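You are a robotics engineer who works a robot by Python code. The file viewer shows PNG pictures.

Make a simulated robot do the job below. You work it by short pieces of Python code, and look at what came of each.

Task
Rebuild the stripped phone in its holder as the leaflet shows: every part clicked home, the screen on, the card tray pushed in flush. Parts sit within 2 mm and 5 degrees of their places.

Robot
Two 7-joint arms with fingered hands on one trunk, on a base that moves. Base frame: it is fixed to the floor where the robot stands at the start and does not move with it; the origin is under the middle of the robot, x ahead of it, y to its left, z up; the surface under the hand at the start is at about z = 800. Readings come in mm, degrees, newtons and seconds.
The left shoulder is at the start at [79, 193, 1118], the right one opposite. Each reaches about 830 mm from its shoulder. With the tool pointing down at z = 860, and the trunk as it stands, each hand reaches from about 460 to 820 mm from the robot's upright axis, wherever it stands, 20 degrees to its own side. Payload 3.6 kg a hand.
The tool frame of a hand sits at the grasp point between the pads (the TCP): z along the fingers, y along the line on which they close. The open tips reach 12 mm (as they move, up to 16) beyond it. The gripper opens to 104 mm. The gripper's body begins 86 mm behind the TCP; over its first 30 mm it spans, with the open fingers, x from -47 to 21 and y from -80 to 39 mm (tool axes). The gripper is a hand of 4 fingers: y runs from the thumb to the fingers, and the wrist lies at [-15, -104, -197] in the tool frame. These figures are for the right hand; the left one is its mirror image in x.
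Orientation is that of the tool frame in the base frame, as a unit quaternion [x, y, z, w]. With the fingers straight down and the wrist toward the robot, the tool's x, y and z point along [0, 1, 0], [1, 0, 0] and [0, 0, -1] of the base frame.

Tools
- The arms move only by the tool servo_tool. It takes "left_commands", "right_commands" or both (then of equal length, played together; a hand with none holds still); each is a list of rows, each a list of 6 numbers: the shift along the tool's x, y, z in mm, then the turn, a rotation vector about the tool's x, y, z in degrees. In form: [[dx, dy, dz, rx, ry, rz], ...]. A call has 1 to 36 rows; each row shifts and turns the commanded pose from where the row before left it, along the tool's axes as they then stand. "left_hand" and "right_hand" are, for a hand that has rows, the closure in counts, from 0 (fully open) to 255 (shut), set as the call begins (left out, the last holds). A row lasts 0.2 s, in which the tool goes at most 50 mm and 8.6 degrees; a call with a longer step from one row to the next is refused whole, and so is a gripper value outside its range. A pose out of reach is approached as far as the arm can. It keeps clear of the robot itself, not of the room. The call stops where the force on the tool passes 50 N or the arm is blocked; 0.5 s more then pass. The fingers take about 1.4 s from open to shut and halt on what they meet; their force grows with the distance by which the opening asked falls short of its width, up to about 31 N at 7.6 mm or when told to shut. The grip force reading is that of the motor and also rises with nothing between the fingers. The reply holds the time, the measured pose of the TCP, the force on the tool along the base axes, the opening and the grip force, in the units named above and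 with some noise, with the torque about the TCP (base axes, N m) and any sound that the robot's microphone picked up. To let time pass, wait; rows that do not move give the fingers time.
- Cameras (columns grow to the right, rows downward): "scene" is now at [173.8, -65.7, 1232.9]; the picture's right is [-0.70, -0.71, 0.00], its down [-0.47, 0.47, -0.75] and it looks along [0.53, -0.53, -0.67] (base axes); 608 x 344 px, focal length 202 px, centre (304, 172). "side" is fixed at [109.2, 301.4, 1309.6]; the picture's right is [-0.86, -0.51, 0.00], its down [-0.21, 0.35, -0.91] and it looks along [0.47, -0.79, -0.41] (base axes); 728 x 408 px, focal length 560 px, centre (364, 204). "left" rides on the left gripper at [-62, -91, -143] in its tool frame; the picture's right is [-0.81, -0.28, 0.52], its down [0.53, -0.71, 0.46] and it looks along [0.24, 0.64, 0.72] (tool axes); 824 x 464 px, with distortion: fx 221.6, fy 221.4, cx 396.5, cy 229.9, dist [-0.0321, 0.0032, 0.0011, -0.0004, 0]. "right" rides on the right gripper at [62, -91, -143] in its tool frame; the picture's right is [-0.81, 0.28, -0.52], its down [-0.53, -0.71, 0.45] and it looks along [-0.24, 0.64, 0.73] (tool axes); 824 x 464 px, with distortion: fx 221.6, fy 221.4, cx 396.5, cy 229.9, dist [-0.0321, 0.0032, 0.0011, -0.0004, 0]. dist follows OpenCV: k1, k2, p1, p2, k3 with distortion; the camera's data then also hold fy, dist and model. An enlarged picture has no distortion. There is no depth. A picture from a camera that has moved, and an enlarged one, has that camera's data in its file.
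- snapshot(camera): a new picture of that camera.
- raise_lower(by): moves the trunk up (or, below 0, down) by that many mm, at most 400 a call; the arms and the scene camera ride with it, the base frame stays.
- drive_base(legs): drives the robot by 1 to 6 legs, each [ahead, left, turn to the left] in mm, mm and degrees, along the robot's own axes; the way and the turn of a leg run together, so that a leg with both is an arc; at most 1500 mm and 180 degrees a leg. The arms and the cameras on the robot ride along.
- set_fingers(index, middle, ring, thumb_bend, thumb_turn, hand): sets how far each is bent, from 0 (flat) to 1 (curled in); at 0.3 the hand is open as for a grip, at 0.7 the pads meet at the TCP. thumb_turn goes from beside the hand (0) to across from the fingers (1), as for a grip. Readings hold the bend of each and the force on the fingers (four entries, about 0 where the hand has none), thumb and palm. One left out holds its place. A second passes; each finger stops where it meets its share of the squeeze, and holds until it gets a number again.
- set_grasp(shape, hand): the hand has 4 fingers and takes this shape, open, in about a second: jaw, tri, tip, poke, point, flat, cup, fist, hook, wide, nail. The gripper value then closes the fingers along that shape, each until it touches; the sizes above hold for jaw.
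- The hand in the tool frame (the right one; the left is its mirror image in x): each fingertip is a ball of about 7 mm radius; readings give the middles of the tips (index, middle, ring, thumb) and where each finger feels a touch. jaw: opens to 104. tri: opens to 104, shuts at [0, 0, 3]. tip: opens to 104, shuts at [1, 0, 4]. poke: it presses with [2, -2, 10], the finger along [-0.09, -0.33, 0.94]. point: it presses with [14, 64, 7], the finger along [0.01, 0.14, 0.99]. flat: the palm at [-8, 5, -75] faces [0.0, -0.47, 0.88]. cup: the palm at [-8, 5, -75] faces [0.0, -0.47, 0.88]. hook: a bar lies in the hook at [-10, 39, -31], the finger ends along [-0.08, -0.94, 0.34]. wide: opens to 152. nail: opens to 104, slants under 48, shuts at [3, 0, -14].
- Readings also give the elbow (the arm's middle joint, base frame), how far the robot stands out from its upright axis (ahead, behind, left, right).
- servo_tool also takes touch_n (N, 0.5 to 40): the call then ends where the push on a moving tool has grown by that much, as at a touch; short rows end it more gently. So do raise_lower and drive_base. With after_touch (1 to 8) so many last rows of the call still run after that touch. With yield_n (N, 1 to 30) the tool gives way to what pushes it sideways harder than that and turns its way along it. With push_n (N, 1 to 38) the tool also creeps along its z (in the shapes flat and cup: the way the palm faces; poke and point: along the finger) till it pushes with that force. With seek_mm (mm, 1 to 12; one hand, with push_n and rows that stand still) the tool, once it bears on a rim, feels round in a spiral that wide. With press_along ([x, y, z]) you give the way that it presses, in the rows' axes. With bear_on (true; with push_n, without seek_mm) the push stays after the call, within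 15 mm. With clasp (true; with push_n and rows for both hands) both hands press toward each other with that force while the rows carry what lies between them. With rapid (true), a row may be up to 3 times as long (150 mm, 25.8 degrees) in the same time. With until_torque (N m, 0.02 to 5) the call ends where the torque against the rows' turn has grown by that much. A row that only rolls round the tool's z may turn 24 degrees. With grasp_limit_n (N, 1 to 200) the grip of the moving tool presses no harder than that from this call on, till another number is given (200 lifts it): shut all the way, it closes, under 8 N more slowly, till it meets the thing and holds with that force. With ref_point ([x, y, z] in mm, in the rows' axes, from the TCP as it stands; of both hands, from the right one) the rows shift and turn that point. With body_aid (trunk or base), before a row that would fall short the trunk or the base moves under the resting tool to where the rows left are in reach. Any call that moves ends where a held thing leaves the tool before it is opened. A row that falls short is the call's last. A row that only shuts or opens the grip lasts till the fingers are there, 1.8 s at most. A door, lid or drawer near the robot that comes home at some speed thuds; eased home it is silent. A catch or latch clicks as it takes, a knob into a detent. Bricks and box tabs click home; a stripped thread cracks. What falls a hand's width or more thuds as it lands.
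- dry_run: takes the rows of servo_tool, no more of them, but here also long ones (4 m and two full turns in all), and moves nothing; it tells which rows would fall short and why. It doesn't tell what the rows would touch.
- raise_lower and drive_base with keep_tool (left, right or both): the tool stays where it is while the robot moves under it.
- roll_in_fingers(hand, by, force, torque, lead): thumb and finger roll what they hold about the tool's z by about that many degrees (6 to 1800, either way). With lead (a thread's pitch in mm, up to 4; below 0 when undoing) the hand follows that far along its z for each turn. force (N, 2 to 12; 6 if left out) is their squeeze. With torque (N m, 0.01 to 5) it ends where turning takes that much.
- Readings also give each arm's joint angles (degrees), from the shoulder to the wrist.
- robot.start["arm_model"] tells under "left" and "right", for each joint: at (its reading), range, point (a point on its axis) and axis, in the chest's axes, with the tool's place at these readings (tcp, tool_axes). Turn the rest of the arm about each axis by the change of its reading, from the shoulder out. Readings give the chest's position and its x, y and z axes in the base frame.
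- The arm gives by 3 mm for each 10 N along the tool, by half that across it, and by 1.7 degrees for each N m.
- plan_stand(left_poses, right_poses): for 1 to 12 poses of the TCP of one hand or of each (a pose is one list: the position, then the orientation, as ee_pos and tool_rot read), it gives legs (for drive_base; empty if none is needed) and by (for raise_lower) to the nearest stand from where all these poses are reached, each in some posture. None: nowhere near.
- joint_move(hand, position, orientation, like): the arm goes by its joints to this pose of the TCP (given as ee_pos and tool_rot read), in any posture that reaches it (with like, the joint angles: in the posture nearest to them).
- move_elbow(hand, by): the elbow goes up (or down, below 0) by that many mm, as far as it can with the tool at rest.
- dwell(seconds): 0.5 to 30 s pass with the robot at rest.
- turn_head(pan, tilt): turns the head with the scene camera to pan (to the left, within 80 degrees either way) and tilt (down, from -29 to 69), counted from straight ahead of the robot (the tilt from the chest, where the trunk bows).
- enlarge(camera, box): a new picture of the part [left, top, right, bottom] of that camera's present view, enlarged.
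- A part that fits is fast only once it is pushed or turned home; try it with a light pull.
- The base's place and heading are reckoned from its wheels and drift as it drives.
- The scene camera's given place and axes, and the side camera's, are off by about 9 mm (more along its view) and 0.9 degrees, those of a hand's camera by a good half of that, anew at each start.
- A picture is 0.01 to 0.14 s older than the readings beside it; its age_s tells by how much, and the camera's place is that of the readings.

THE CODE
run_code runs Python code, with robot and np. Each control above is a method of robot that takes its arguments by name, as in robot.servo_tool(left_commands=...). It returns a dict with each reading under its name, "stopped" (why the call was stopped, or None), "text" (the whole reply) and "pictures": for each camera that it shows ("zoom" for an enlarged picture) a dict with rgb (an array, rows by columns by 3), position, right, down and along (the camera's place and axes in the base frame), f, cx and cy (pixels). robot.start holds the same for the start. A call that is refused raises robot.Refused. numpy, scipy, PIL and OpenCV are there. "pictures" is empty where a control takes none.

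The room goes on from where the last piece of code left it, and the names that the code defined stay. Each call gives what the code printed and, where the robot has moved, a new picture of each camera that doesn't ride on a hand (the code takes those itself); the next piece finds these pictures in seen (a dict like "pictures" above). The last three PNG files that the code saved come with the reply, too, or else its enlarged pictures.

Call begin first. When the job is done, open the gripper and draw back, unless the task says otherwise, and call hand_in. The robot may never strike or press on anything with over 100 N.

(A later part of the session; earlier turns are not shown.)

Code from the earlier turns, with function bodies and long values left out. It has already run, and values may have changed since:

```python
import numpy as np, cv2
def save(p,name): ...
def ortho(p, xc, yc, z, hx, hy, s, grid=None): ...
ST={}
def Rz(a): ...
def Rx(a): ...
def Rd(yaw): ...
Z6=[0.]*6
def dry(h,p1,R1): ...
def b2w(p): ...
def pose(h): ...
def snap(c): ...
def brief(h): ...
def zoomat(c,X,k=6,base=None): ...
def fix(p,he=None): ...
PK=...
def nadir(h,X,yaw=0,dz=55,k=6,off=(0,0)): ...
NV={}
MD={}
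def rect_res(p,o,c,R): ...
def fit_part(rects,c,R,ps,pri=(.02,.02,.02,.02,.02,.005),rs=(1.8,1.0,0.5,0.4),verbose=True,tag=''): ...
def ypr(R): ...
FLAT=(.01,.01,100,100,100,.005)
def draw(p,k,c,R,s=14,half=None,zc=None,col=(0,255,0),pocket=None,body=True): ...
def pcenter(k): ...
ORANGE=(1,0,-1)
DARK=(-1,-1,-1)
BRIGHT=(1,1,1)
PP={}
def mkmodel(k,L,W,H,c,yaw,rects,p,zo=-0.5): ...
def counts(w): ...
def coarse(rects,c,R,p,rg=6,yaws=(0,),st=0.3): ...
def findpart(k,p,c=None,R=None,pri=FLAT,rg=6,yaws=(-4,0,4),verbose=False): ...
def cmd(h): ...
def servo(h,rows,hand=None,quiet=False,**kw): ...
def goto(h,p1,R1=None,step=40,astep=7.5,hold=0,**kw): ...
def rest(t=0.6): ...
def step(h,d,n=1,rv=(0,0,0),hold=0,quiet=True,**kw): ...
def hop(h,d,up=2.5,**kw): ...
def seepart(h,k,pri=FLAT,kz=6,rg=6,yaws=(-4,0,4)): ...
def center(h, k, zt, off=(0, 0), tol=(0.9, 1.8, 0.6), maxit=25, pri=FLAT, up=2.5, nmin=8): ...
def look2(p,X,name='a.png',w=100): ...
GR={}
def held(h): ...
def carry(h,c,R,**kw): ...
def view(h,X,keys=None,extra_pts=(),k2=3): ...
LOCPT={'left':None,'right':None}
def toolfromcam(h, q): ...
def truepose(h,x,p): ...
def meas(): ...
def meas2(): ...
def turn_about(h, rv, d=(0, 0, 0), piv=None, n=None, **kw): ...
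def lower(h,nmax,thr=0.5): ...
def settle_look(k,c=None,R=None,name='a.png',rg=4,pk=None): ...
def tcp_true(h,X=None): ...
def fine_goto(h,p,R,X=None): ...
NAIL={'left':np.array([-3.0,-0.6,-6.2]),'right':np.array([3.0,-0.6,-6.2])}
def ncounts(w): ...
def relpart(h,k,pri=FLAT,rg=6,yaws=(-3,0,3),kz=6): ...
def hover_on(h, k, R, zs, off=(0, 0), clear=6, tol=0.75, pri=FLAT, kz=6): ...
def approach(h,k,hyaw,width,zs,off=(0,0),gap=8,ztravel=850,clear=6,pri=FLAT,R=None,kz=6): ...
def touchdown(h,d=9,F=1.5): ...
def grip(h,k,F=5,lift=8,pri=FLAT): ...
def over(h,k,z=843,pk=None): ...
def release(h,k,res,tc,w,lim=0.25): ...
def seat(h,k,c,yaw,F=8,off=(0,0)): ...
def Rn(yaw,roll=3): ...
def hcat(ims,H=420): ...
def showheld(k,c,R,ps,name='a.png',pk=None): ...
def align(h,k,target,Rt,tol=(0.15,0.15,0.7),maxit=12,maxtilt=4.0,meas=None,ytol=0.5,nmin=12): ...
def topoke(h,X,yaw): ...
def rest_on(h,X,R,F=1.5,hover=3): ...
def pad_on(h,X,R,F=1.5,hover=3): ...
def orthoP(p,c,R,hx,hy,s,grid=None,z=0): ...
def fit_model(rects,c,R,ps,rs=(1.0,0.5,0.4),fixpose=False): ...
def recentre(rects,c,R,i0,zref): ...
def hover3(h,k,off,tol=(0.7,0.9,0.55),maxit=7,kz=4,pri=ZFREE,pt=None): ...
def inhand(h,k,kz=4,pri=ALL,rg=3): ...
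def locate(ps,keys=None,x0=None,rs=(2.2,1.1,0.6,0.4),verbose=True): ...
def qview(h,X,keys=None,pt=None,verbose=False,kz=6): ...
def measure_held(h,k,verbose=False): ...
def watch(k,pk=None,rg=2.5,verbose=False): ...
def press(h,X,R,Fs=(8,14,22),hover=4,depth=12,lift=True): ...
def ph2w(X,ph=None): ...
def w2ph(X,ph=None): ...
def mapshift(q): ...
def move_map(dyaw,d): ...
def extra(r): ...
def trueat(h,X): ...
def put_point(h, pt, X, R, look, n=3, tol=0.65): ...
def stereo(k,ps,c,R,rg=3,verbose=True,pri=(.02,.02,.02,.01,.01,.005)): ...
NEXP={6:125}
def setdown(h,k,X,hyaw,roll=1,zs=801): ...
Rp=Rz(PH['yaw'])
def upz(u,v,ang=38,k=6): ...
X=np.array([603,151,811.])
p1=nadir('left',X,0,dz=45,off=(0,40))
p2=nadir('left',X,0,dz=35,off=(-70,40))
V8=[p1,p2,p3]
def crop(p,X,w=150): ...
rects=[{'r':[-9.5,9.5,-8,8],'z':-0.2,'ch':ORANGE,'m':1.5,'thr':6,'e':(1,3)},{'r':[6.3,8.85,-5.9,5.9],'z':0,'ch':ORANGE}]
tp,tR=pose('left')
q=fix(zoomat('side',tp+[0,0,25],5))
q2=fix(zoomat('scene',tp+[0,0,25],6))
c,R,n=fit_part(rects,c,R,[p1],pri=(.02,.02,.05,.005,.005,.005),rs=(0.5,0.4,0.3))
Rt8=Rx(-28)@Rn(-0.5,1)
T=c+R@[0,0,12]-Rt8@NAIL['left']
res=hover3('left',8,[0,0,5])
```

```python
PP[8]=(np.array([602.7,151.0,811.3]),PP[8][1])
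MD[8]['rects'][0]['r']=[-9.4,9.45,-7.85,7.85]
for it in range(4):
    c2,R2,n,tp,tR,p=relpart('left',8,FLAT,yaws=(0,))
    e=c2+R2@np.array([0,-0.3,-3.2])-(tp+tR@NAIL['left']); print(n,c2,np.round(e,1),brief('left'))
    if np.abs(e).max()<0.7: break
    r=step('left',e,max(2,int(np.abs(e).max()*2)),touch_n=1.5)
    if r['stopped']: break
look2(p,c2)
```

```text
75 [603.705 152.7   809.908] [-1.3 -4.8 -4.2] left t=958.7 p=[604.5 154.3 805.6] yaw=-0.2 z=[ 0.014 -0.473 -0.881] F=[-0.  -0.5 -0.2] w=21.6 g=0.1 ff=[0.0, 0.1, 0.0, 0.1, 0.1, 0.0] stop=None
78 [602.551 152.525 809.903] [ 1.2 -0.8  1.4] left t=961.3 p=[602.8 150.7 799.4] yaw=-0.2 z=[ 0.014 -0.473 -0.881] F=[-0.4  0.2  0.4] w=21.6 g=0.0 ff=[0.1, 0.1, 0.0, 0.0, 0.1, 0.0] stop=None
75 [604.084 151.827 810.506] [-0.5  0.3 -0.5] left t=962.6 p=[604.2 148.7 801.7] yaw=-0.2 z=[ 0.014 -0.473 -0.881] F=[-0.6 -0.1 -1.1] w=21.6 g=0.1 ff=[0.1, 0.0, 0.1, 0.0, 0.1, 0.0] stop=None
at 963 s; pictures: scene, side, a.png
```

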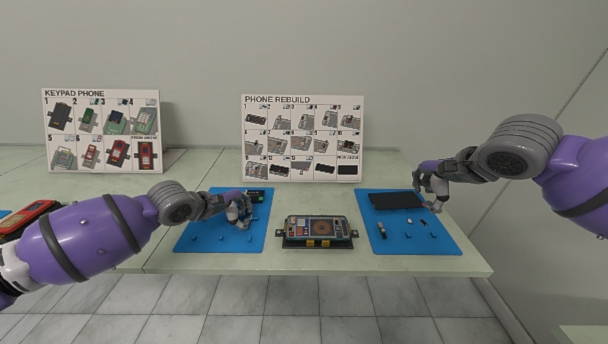

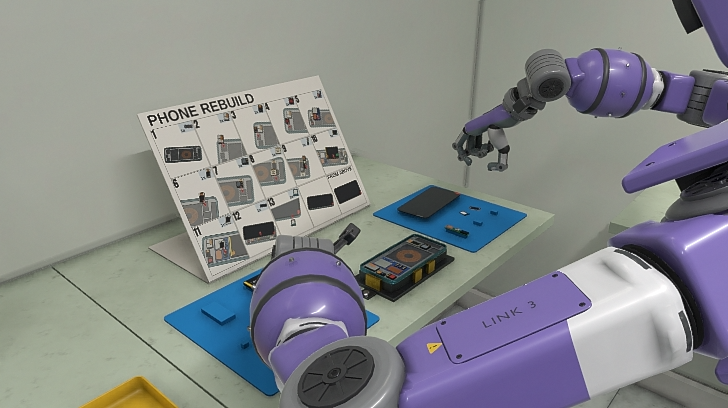

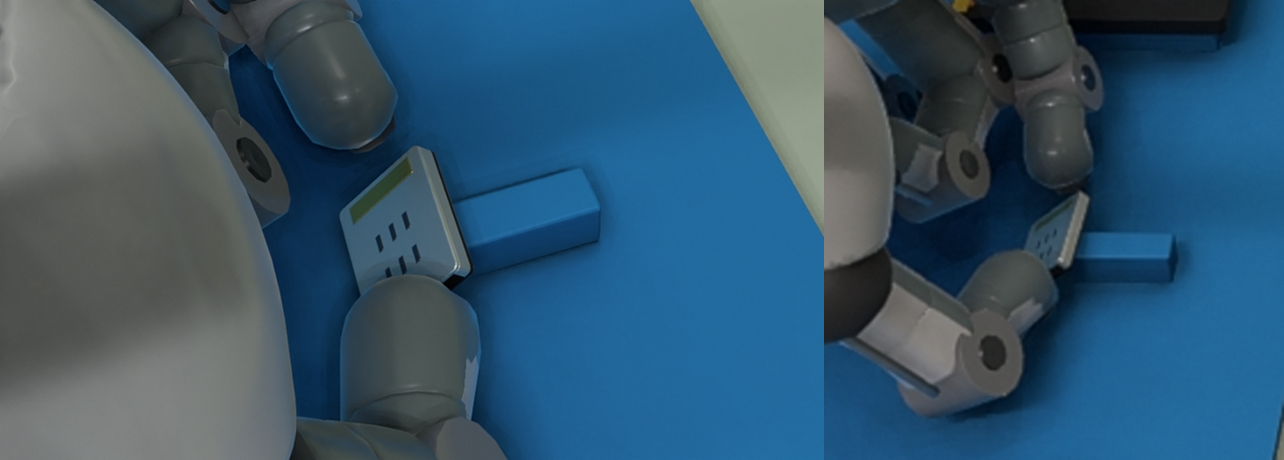

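```python
PP[8]=(c2,R2)
tp,tR=toolfromcam('left',p); GR['left']=(tR.T@(c2-tp),tR.T@R2)
servo('left',[Z6]*6,hand=255,grasp_limit_n=4.5,quiet=True); rest(); print(brief('left'))
p,c3=inhand('left',8,kz=6)
ff=ST['left_finger forces']
if min(ff[0],ff[4])>2 and ST['left_width']>10:
    step('left',[0,4,8],4); p,c3=inhand('left',8,kz=6)
look2(p,c3)
```

```text
left t=965.0 p=[605.1 148.4 802.1] yaw=-0.1 z=[ 0.013 -0.474 -0.881] F=[0.7 1.  1.9] w=11.5 g=5.2 ff=[4.5, 0.0, 0.0, 0.0, 6.0, 0.1] stop=None
  in hand 56 [ -3.27  -1.97 -10.49] ypr [  1.2   3.4 -34.3] left t=965.6 p=[605.1 148.4 802.1] yaw=-0.2 z=[ 0.013 -0.474 -0.881] F=[0.5 2.  1.4] w=11.5 g=4.6 ff=[4.6, 0.0, 0.0, 0.0, 6.0, 0.0] stop=None
  in hand 44 [-2.92 -1.87 -9.25] ypr [  2.3   6.1 -29.5] left t=967.2 p=[604.6 150.8 810. ] yaw=-0.2 z=[ 0.014 -0.473 -0.881] F=[-0.2 -0.4  0. ] w=10.5 g=3.1 ff=[3.0, 0.0, 0.0, 0.1, 6.6, 0.1] stop=None
at 967 s; pictures: scene, side, a.png
```

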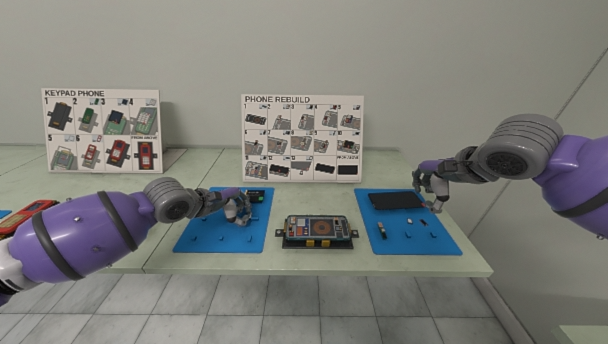

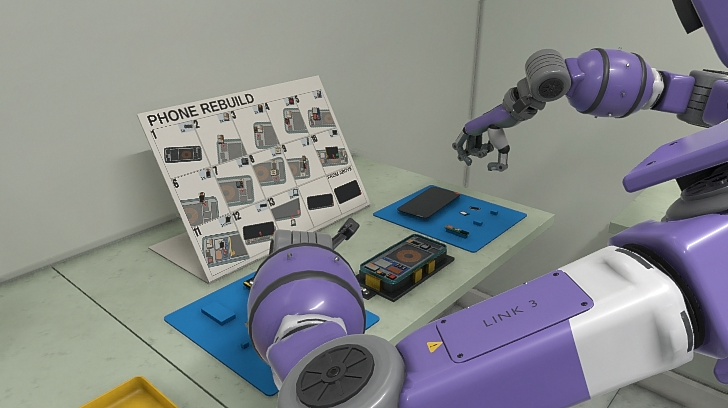

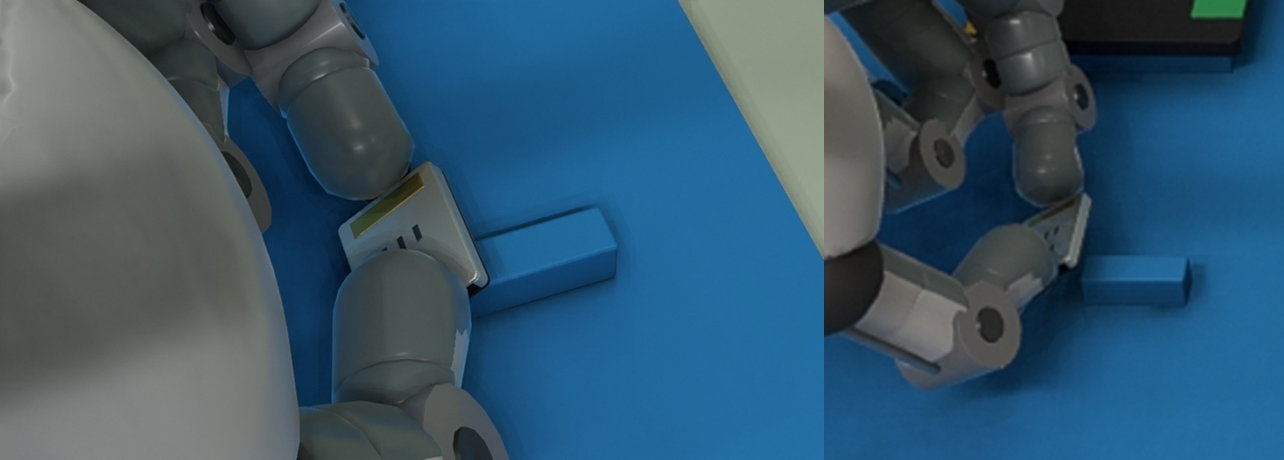

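```python
goto('left',[606,160,820],quiet=True,step=6)
goto('left',[615,160,820],Rn(0,1),quiet=True,step=10,astep=4)
p,c3=inhand('left',8,kz=6)
print(dry('left',[660,45,822],Rn(45,1))[:200])
look2(p,c3)
```

```text
in hand 45 [ -3.47  -2.81 -10.44] ypr [ 5.8  2.2 -1.3] left t=970.6 p=[613.7 159.3 820.6] yaw=0.3 z=[ 0.018  0.003 -1.   ] F=[0.1 0.6 0. ] w=10.8 g=2.7 ff=[2.7, 0.0, 0.0, 0.0, 6.7, 0.0] stop=None
every row is in reach
left fingertips at the last pose, as now bent (base frame): [[605.0, -408.0, 835.0], [585.0, -407.0, 876.0], [574.0, -395.0, 883.0], [584.0, -423.0, 837.0]]
at 971 s; pictures: scene, side, a.png
```

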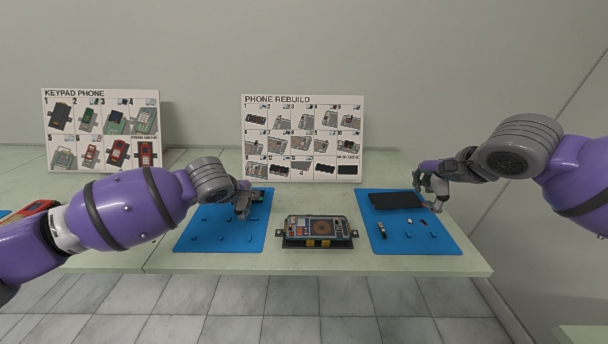

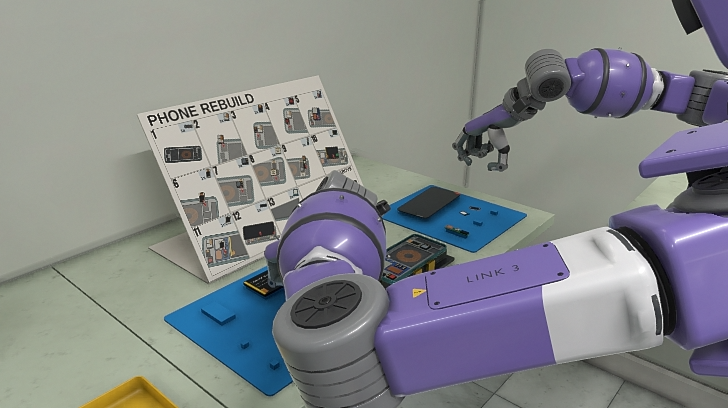

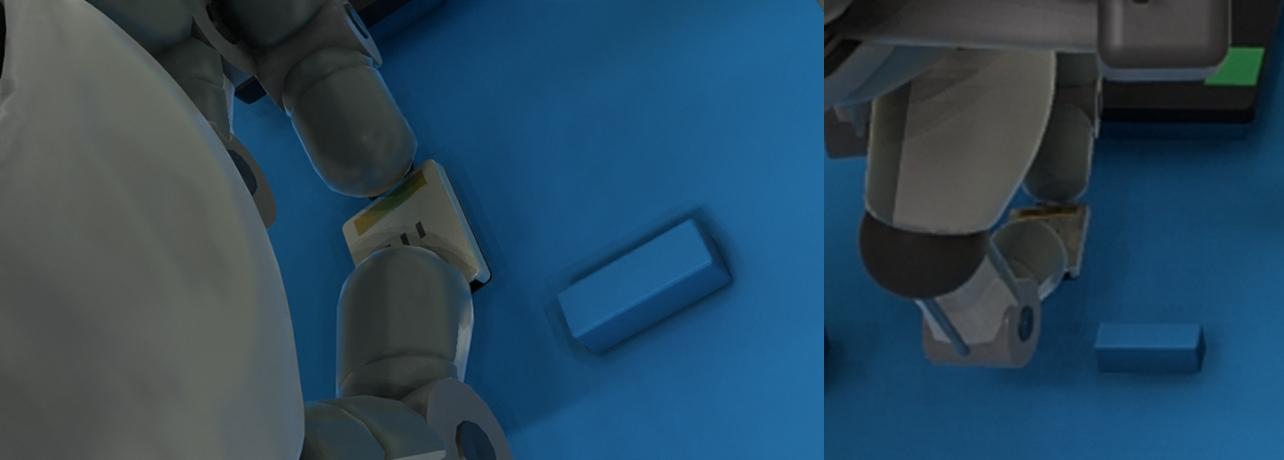

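```python
goto('left',[640,90,824],Rn(20,1),quiet=True,step=15,astep=4)
goto('left',[660,45,815],Rn(45,1),quiet=True,step=15,astep=4)
goto('left',[660,45,802],Rn(45,1),quiet=True,step=6)
p,c3=inhand('left',8,kz=6)
touchdown('left',12)
p,c3=inhand('left',8,kz=6)
servo('left',[Z6]*5,hand=ncounts(24),quiet=True); rest()
p,c4=inhand('left',8,kz=6,rg=8)
look2(p,c4)
```

```text
in hand 48 [-2.41 -0.69 -8.11] ypr [53.   8.2  0.6] left t=975.5 p=[659.8  44.6 803. ] yaw=45.1 z=[ 0.009  0.016 -1.   ] F=[ 0.1  0.  -0.6] w=10.8 g=2.7 ff=[2.5, 0.0, 0.0, 0.0, 7.4, 0.1] stop=None
left t=979.3 p=[659.7  44.1 795.5] yaw=45.1 z=[ 0.009  0.016 -1.   ] F=[-0.   0.2 -0.6] w=10.9 g=3.1 ff=[2.9, 0.1, 0.0, 0.1, 7.7, 0.0] stop=stopped in row 17 (left hand): the force on the tool changed by as much as  
  down left t=979.9 p=[659.8  44.2 795.4] yaw=45.1 z=[ 0.009  0.016 -1.   ] F=[ 1.1 -0.1  1.5] w=10.9 g=2.7 ff=[3.0, 0.0, 0.1, 0.0, 7.7, 0.0] stop=None
  in hand 48 [-2.39 -0.71 -8.07] ypr [53.   7.4  0.7] left t=980.4 p=[659.8  44.2 795.4] yaw=45.1 z=[ 0.009  0.016 -1.   ] F=[-0.1  0.2  0.9] w=10.9 g=2.6 ff=[3.0, 0.0, 0.1, 0.0, 7.7, 0.0] stop=None
  in hand 78 [-4.09 -4.92 -9.5 ] ypr [40.2  0.9  0.9] left t=983.2 p=[659.8  44.2 795.4] yaw=45.1 z=[ 0.009  0.016 -1.   ] F=[ 0.   0.9 -0.3] w=26.2 g=0.0 ff=[0.1, 0.0, 0.0, 0.0, 0.0, 0.0] stop=None
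at 983 s; pictures: scene, side, a.png
```

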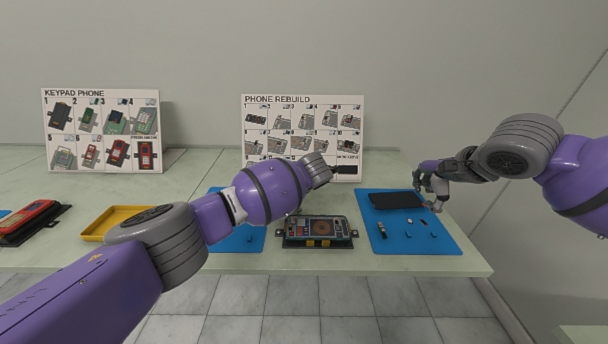

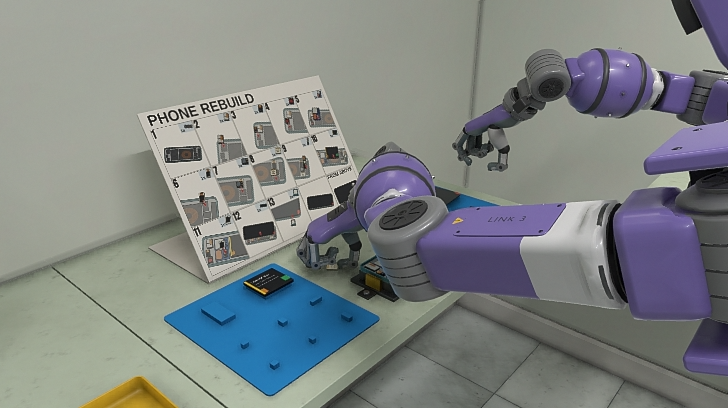

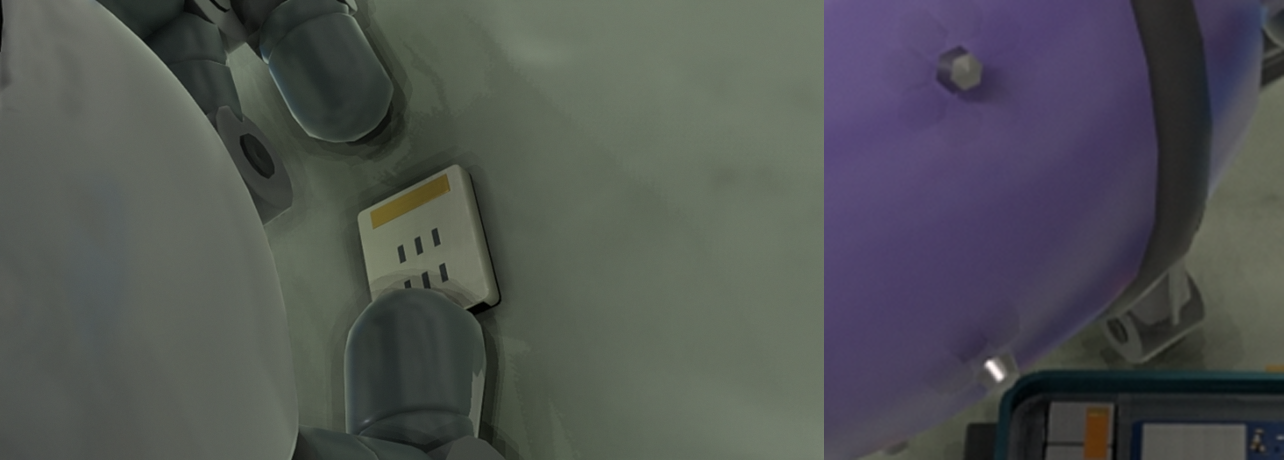

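```python
servo('left',[Z6]*5,hand=ncounts(36),quiet=True); rest()
p,c4=inhand('left',8,kz=6,rg=6)
c,R=held('left'); PP[8]=(np.array([c[0],c[1],804.4]),Rz(ypr(R)[0]))
step('left',[0,0,20],5)
c2,R2,n,tp,tR,p=relpart('left',8,yaws=(-4,0,4)); print(n,c2,ypr(R2)); PP[8]=(c2,R2)
goto('left',[670,70,850],Rd(0),quiet=True)
pa=nadir('left',c2,0,dz=40,off=(-30,0)); pb=nadir('left',c2,-30,dz=30,off=(-110,0))
o=[findpart(8,q,verbose=True) for q in(pa,pb)]
save(hcat([orthoP(pa,o[0][0],o[0][1],13,13,18,1),orthoP(pb,o[1][0],o[1][1],13,13,18,1),crop(pb,c2,120)],468),'a.png')
```

```text
in hand 82 [-4.28 -5.23 -9.97] ypr [40.2  0.9  0.6] left t=985.7 p=[659.8  44.2 795.4] yaw=45.1 z=[ 0.009  0.016 -1.   ] F=[0.7 0.5 0.2] w=35.5 g=0.2 ff=[0.0, 0.0, 0.1, 0.0, 0.0, 0.0] stop=None
74 [659.867  37.813 804.4  ] [39.732  0.     0.   ]
part8 fit c [659.85  38.25 804.4 ] ypr [39.72  0.    0.  ] n [101] inl 87 med 0.045
part8 fit c [657.87  37.66 804.4 ] ypr [39.73  0.    0.  ] n [98] inl 78 med 0.041
at 993 s; pictures: scene, side, a.png
```

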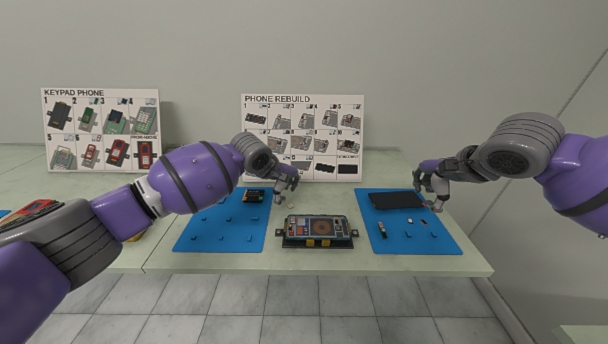

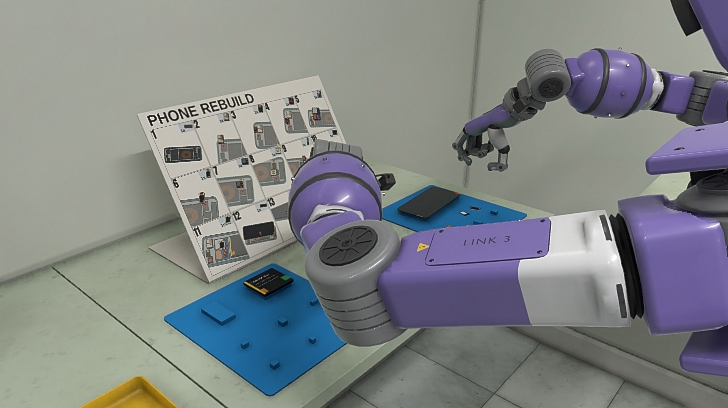

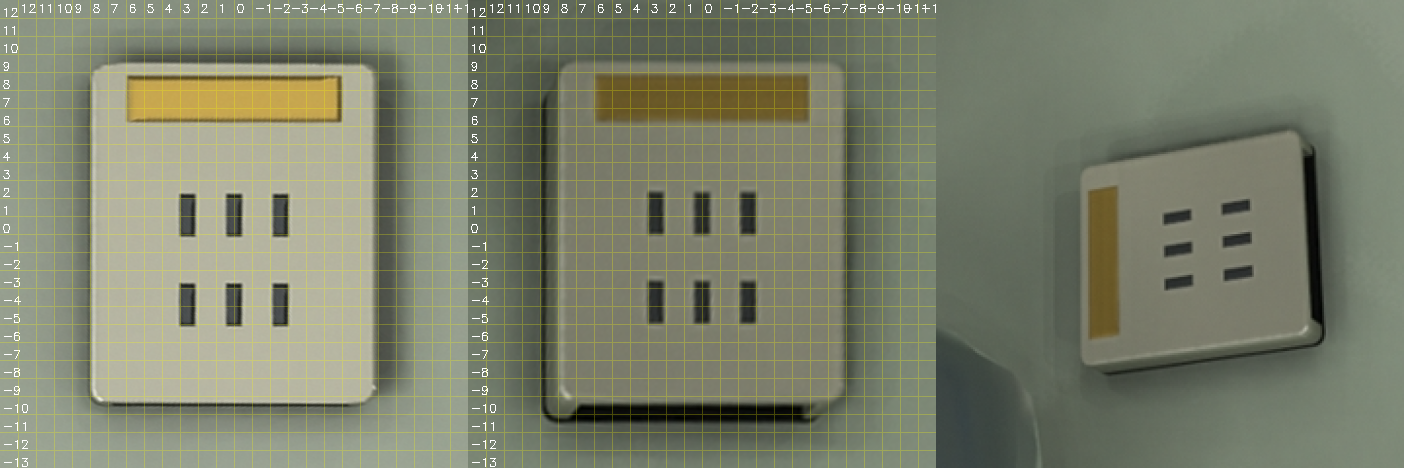

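```python
PP[8]=(o[0][0],o[0][1]); PK[8][0]=522.33
MD[8]['rects']=[dict(MD[8]['rects'][0],r=[-9.45,9.45,-7.9,7.9],ch=BRIGHT,e=(0,1,2,3),thr=6)]+MD[8]['rects'][1:]
goto('left',[610,80,860],Rd(-10)@Rx(-35),quiet=True); rest()
q=fix(zoomat('left',PP[8][0],6)); c,R,n=findpart(8,q,verbose=True); d=R.T@(q['position']-c); print(d,d[:2]/d[2])
save(hcat([orthoP(q,c,R,16,16,18,1),crop(q,c,110)],576),'a.png')
```

```text
part8 fit c [656.49  39.13 804.4 ] ypr [39.73 -0.   -0.  ] n [156] inl 100 med 0.092
[-156.095  138.069  122.005] [-1.279  1.132]
at 995 s; pictures: scene, side, a.png
```

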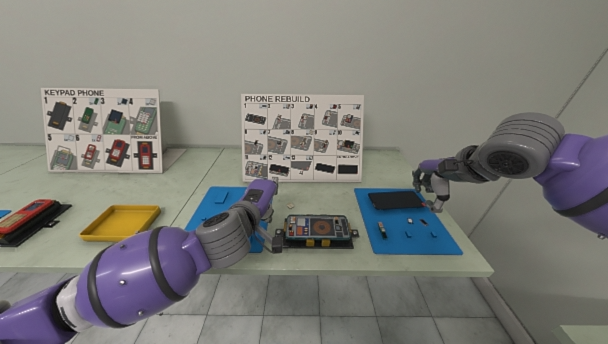

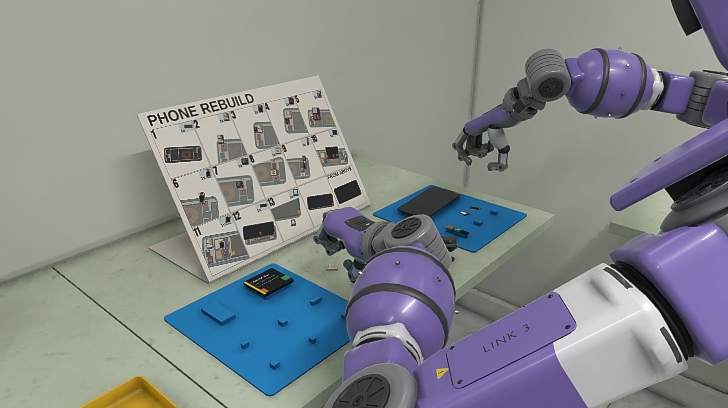

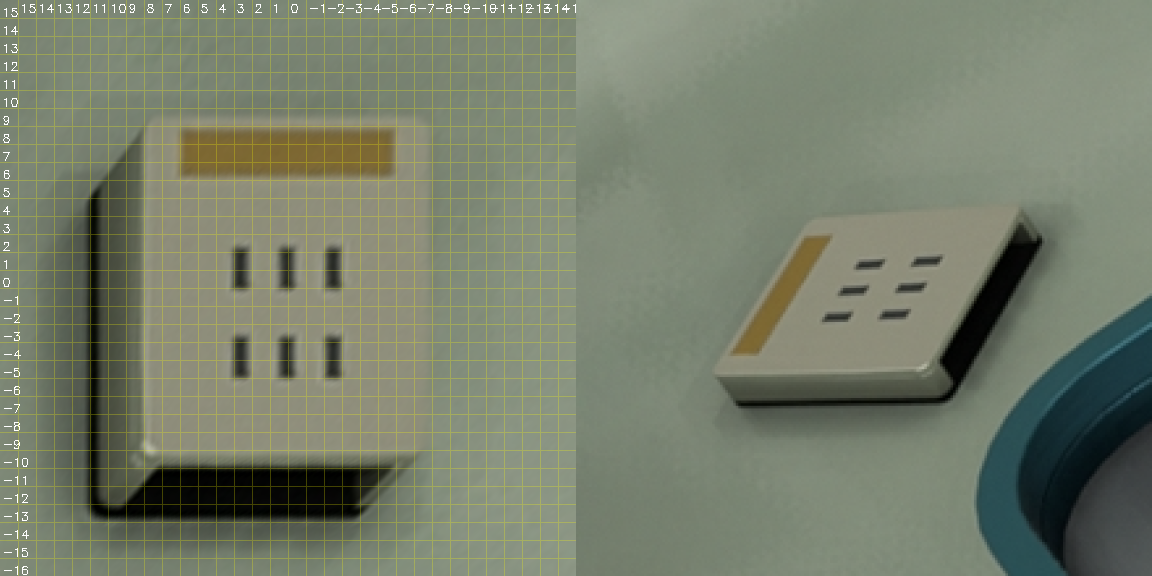

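```python
MD[8]['H']=2.6; MD[8]['rects']=MD[8]['rects'][1:]
PP[8]=(np.array([659.6,38.2,803.6]),PP[8][1])
goto('left',[650,60,860],Rd(-30),quiet=True)
yaw=ypr(PP[8][1])[0]-90
res=approach('left',8,yaw,16,801,R=Rn(yaw,2),ztravel=835,tol=0.6) if False else approach('left',8,yaw,16,801,R=Rn(yaw,2),ztravel=835)
print(brief('left'))
touchdown('left',9)
c2,R2,n,tp,tR,p=relpart('left',8); print(n,tR.T@(c2-tp)); look2(p,c2)
```

```text
0:n51 e[-0.6  0.1 -7. ] dyaw 89.5; 1:n62 e[ 0.3 -0.7 -0.5] dyaw 89.5; ok
left t=1000.1 p=[660.5  39.7 800.8] yaw=-49.9 z=[ 0.016 -0.03  -0.999] F=[-0.5 -0.6  0. ] w=18.2 g=0.1 ff=[0.0, 0.0, 0.0, 0.1, 0.0, 0.0] stop=None
left t=1004.5 p=[661.4  41.4 792.6] yaw=-49.9 z=[ 0.014 -0.029 -0.999] F=[-0.2  0.4  0.3] w=18.3 g=0.0 ff=[0.0, 0.0, 0.0, 0.0, 0.1, 0.0] stop=stopped in row 18 (left hand): the force on the tool changed by as much as  
  down left t=1005.0 p=[661.4  41.5 792.5] yaw=-49.9 z=[ 0.016 -0.03  -0.999] F=[0.4 0.1 0.9] w=18.5 g=0.0 ff=[0.0, 0.1, 0.1, 0.0, 0.2, 0.1] stop=None
78 [ -3.198   0.365 -10.507]
at 1006 s; pictures: scene, side, a.png
```

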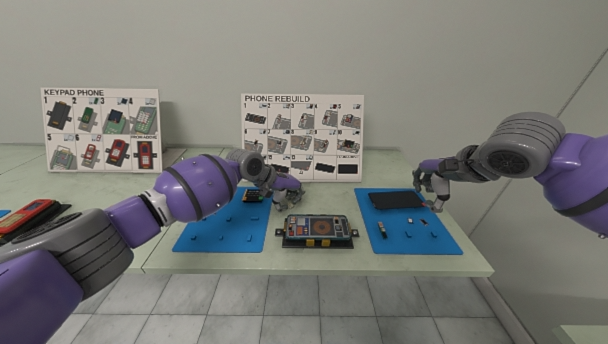

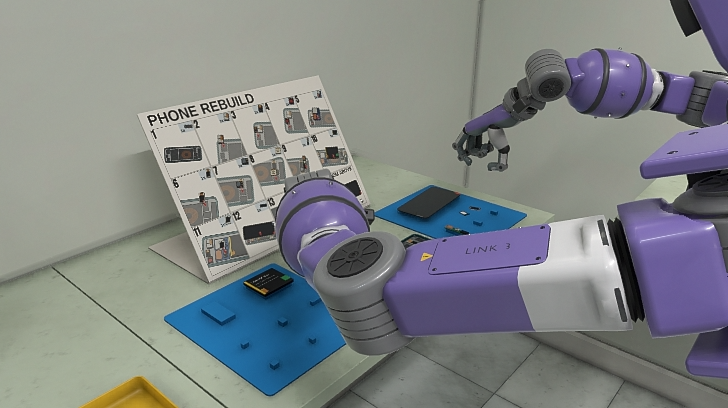

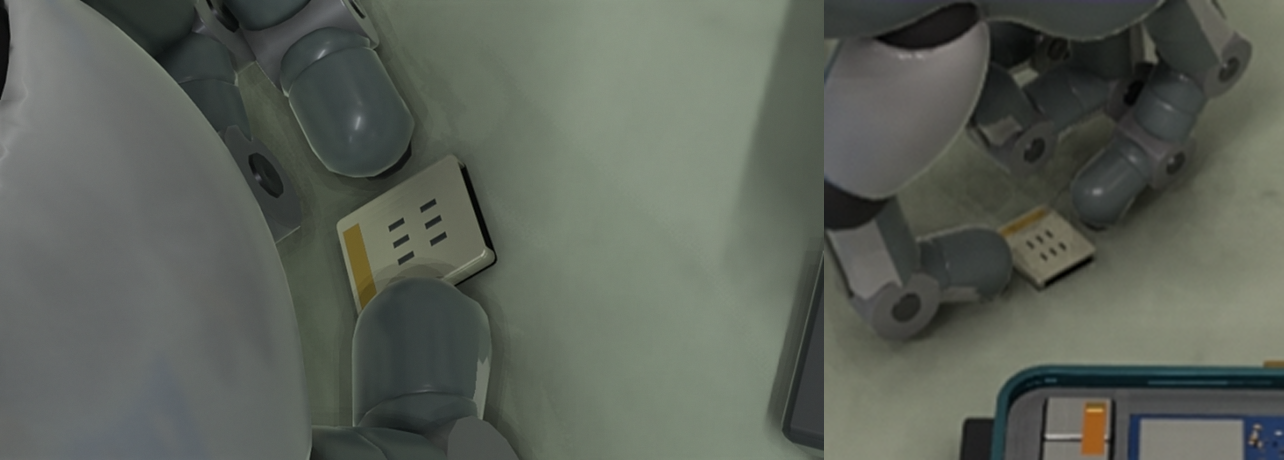

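```python
p=grip('left',8,F=4.5)
```

```text
before 78 [ -3.2    0.35 -10.5 ]
  shut left t=1008.4 p=[661.4  41.5 792.6] yaw=-49.9 z=[ 0.016 -0.03  -0.999] F=[ 0.   0.  -0.1] w=10.7 g=4.2 ff=[4.4, 0.0, 0.1, 0.0, 4.5, 0.1] stop=None
  lifted left t=1010.1 p=[660.6  40.  801.3] yaw=-50.1 z=[ 0.016 -0.03  -0.999] F=[ 1.2 -1.2  0.1] w=10.7 g=4.4 ff=[4.1, 0.0, 0.1, 0.0, 4.0, 0.1] stop=None
  in hand 45 [ -3.62  -0.74 -10.53] [-1.3 -0.  -0. ]
at 1010 s; pictures: scene, side, a.png
```

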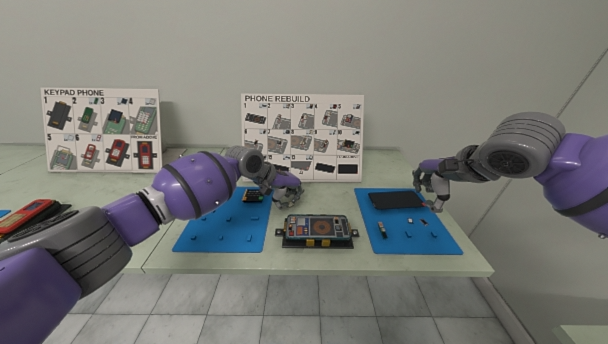

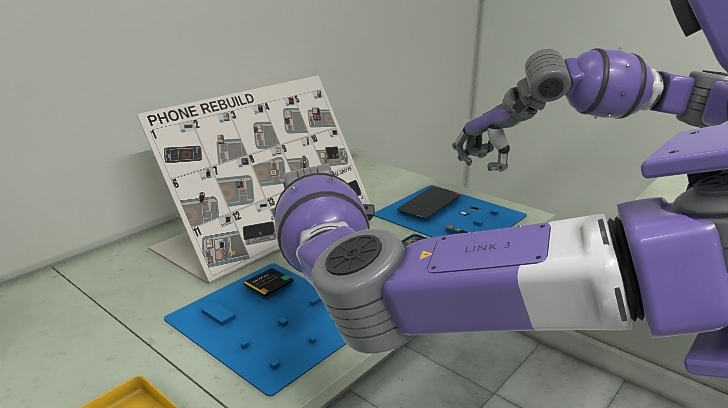

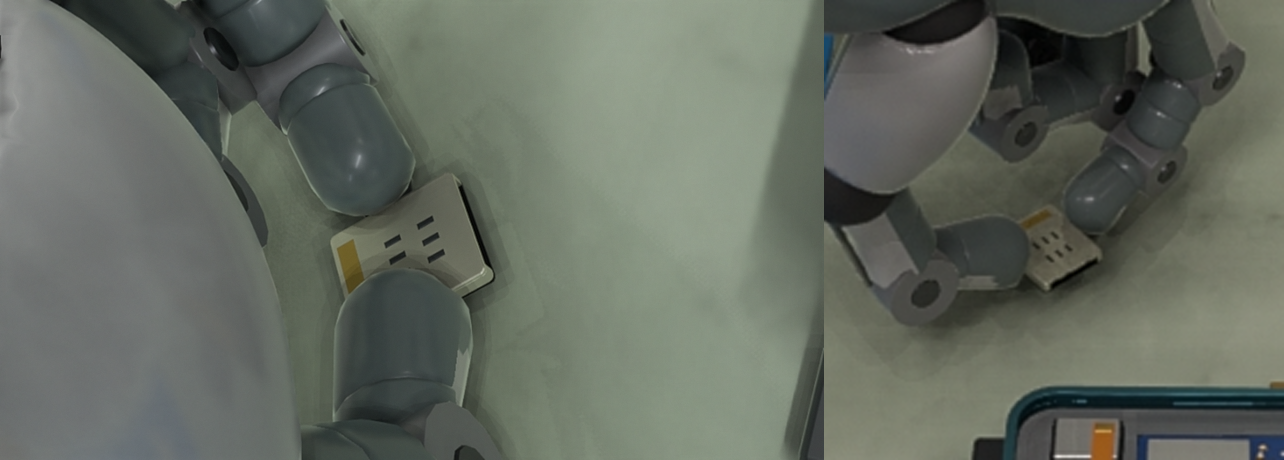

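```python
tc=over('left',8,z=848)
goto('right',[tc[0]-30,tc[1]-150,900],Rd(0),quiet=True); goto('right',[tc[0]-30,tc[1]-130,872],Rd(0),quiet=True)
LOCPT['left']=[560,-70,827]; LOCPT['right']=[560,-70,827]
c,R,n,ps=measure_held('left',8,verbose=True); print(n,c,ypr(R),tc,GR['left'][0]); print([mapshift(q) for q in ps]); print(brief('left'))
showheld(8,c,R,ps)
```

```text
locate left inl 98 dW [ 0.66  1.06 -0.75] rot [0.01 0.   0.04]
locate right inl 372 dW [-0.23  0.58  0.11] rot [-0.05 -0.05 -0.04]
part8 c [533.03 -90.69 845.72] ypr [-2.65 -5.97 -1.18] inl 136
136 [533.034 -90.685 845.716] [-2.65  -5.968 -1.179] [531.978 -90.506 826.963] [-3.268 -0.821 -9.581]
[array([-0.037, -0.625, -1.103,  0.783]), array([ 0.024, -0.062, -0.549, -0.309])]
left t=1016.0 p=[535.5 -91.8 837. ] yaw=-88.4 z=[-0.006 -0.037 -0.999] F=[ 0.3 -0.3 -0.4] w=10.6 g=4.7 ff=[3.7, 0.1, 0.0, 0.0, 3.7, 0.2] stop=None
at 1016 s; pictures: scene, side, a.png
```

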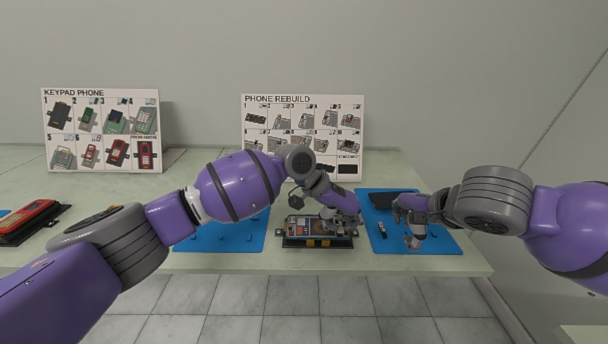

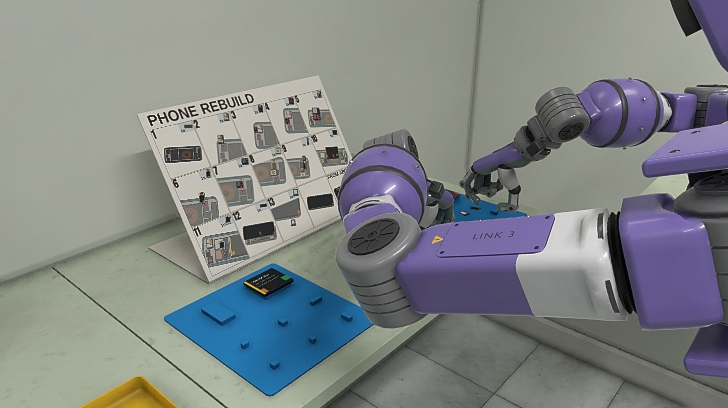

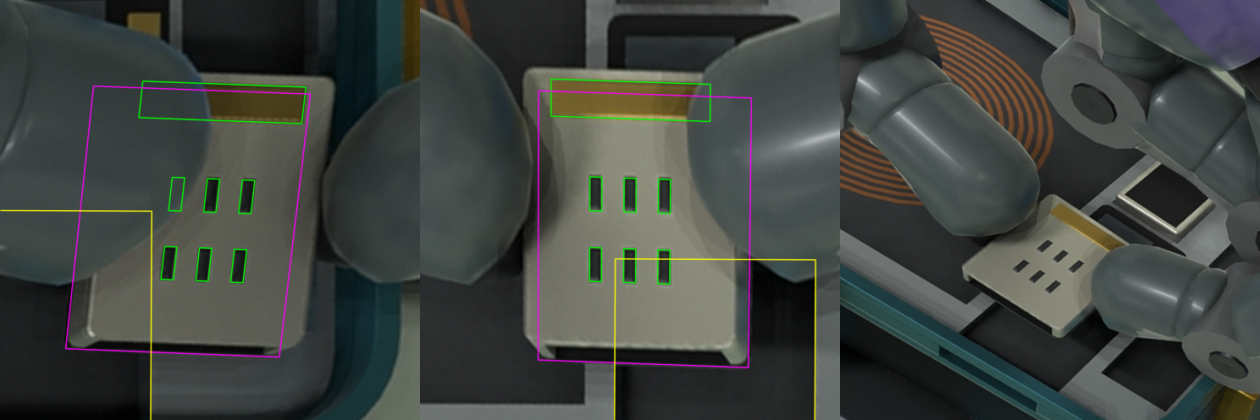

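```python
NEXP[8]=130; LOCPT['left']=[555,-5,827]
res=align('left',8,[tc[0]+0.3,tc[1],836],Rp,tol=(0.35,0.35,0.7),maxtilt=1.5,ytol=0.6,maxit=8)
if res: showheld(8,*res)
print(brief('left'))
```

```text
0:n137 e[-0.89  0.24 -8.34] r[1.4 5.9 2.4] ff3.7,3.6 gz-9.5
 1:n132 e[ 0.86  0.33 -1.49] r[-0.4  1.8 -3. ] ff4.3,4.3 gz-9.4
 2:n136 e[ 0.23 -0.16 -0.08] r[-0.5  1.3  0.2] ff4.2,4.3 gz-9.4
ok
left t=1018.8 p=[534.2 -91.7 828.7] yaw=-89.3 z=[-0.094 -0.005 -0.996] F=[-0.5  0.5 -0.2] w=10.6 g=4.7 ff=[4.2, 0.0, 0.0, 0.0, 4.3, 0.0] stop=None
at 1019 s; pictures: scene, side, a.png
```

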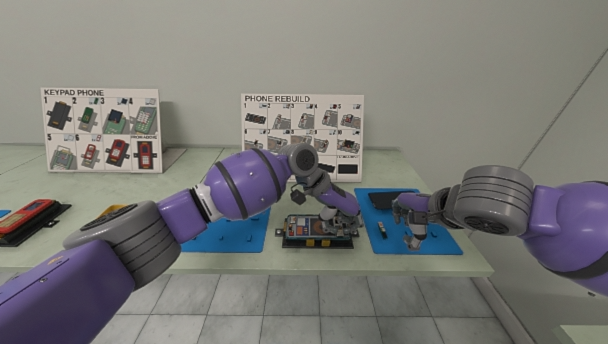

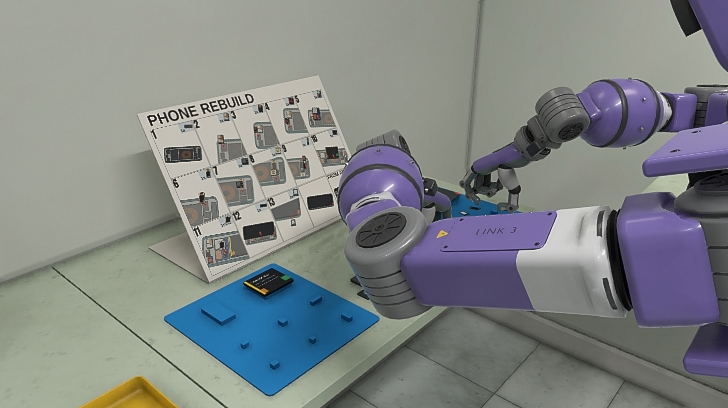

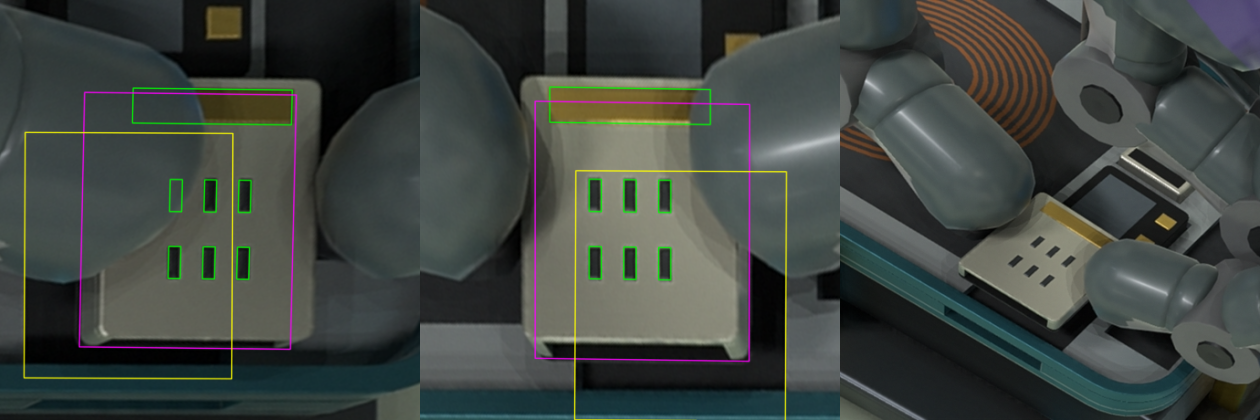

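```python
Rt=Rp@Rx(-1.0)
res=align('left',8,[tc[0]+0.05,tc[1],833.6],Rt,tol=(0.15,0.15,0.6),maxtilt=1.8,maxit=10)
if res:
    step('left',[0,0,-1.03],1); step('left',[0,0,-1.03],1)
    res=align('left',8,[tc[0]+0.05,tc[1],831.2],Rt,tol=(0.2,0.2,0.6),maxtilt=1.8,maxit=3)
if res: showheld(8,*res)
print(brief('left'))
```

```text
0:n135 e[-0.09 -0.29 -2.48] r[-1.5  1.2  0.3] ff4.3,4.4 gz-9.4
 1:n134 e[-0.13 -0.41 -0.33] r[-0.5  0.9  0.2] ff4.2,4.3 gz-9.3
 2:n132 e[-0.11 -0.23 -0.38] r[0.8 0.8 0.1] ff4.2,4.4 gz-9.3
 3:n132 e[ 0.09 -0.01 -0.29] r[1.9 0.4 0. ] ff4.3,4.3 gz-9.3
ok
 0:n130 e[ 0.12 -0.01 -0.64] r[1.8 0.5 0. ] ff4.3,4.3 gz-9.3
 1:n131 e[0.13 0.   0.38] r[1.7 0.5 0.1] ff4.2,4.4 gz-9.3
ok
left t=1024.8 p=[534.  -92.5 823.4] yaw=-89.2 z=[-0.12  -0.064 -0.991] F=[ 0.8 -0.5 -0.8] w=10.6 g=4.3 ff=[4.2, 0.0, 0.0, 0.1, 4.4, 0.0] stop=None
at 1025 s; pictures: scene, side, a.png
```

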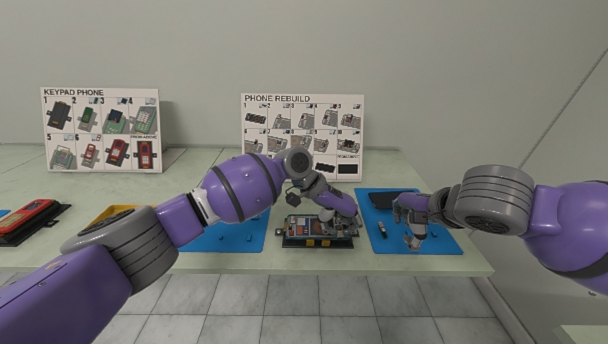

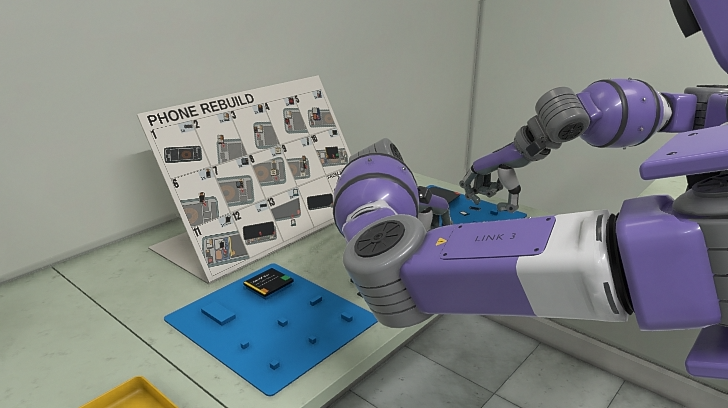

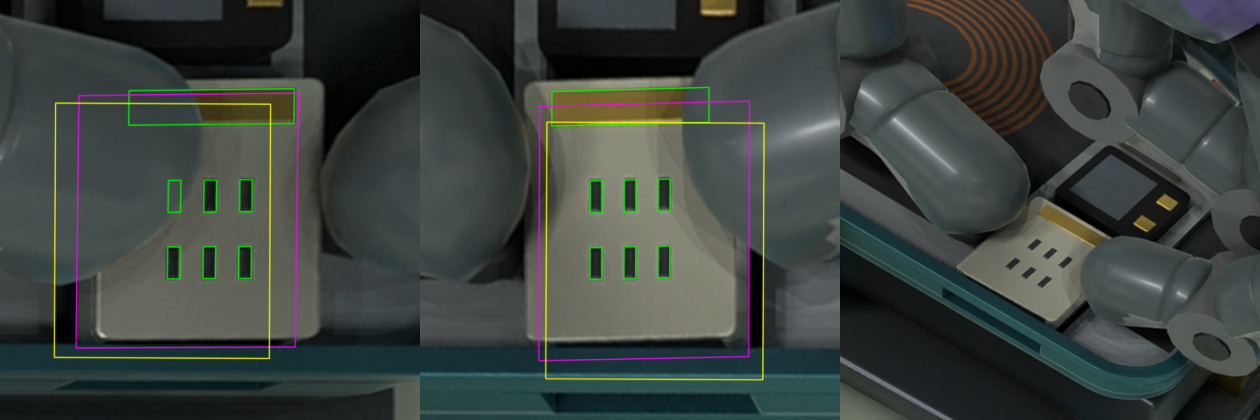

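```python
res=align('left',8,[tc[0]+0.02,tc[1],829.8],Rt,tol=(0.2,0.2,0.5),maxtilt=1.8,maxit=4)
if res: out=release('left',8,res,tc,6)
```

```text
0:n131 e[ 0.11  0.02 -1.06] r[1.6 0.5 0. ] ff4.3,4.3 gz-9.3
 1:n132 e[0.12 0.02 0.01] r[1.8 0.4 0.1] ff4.4,4.2 gz-9.3
ok
left t=1027.5 p=[534.5 -92.5 821.5] yaw=-89.2 z=[-0.12  -0.064 -0.991] F=[0.8 0.1 1.1] w=16.3 g=0.1 ff=[0.1, 0.0, 0.0, 0.0, 0.1, 0.1] stop=None
part8 c [532.02 -90.64 828.55] ypr [-0.11  0.27  0.07] inl 144
bottom centre - pocket [ 0.03 -0.13 -1.01] ypr [0.2 0.3 0.1]
at 1028 s; pictures: scene, side, a.png
```

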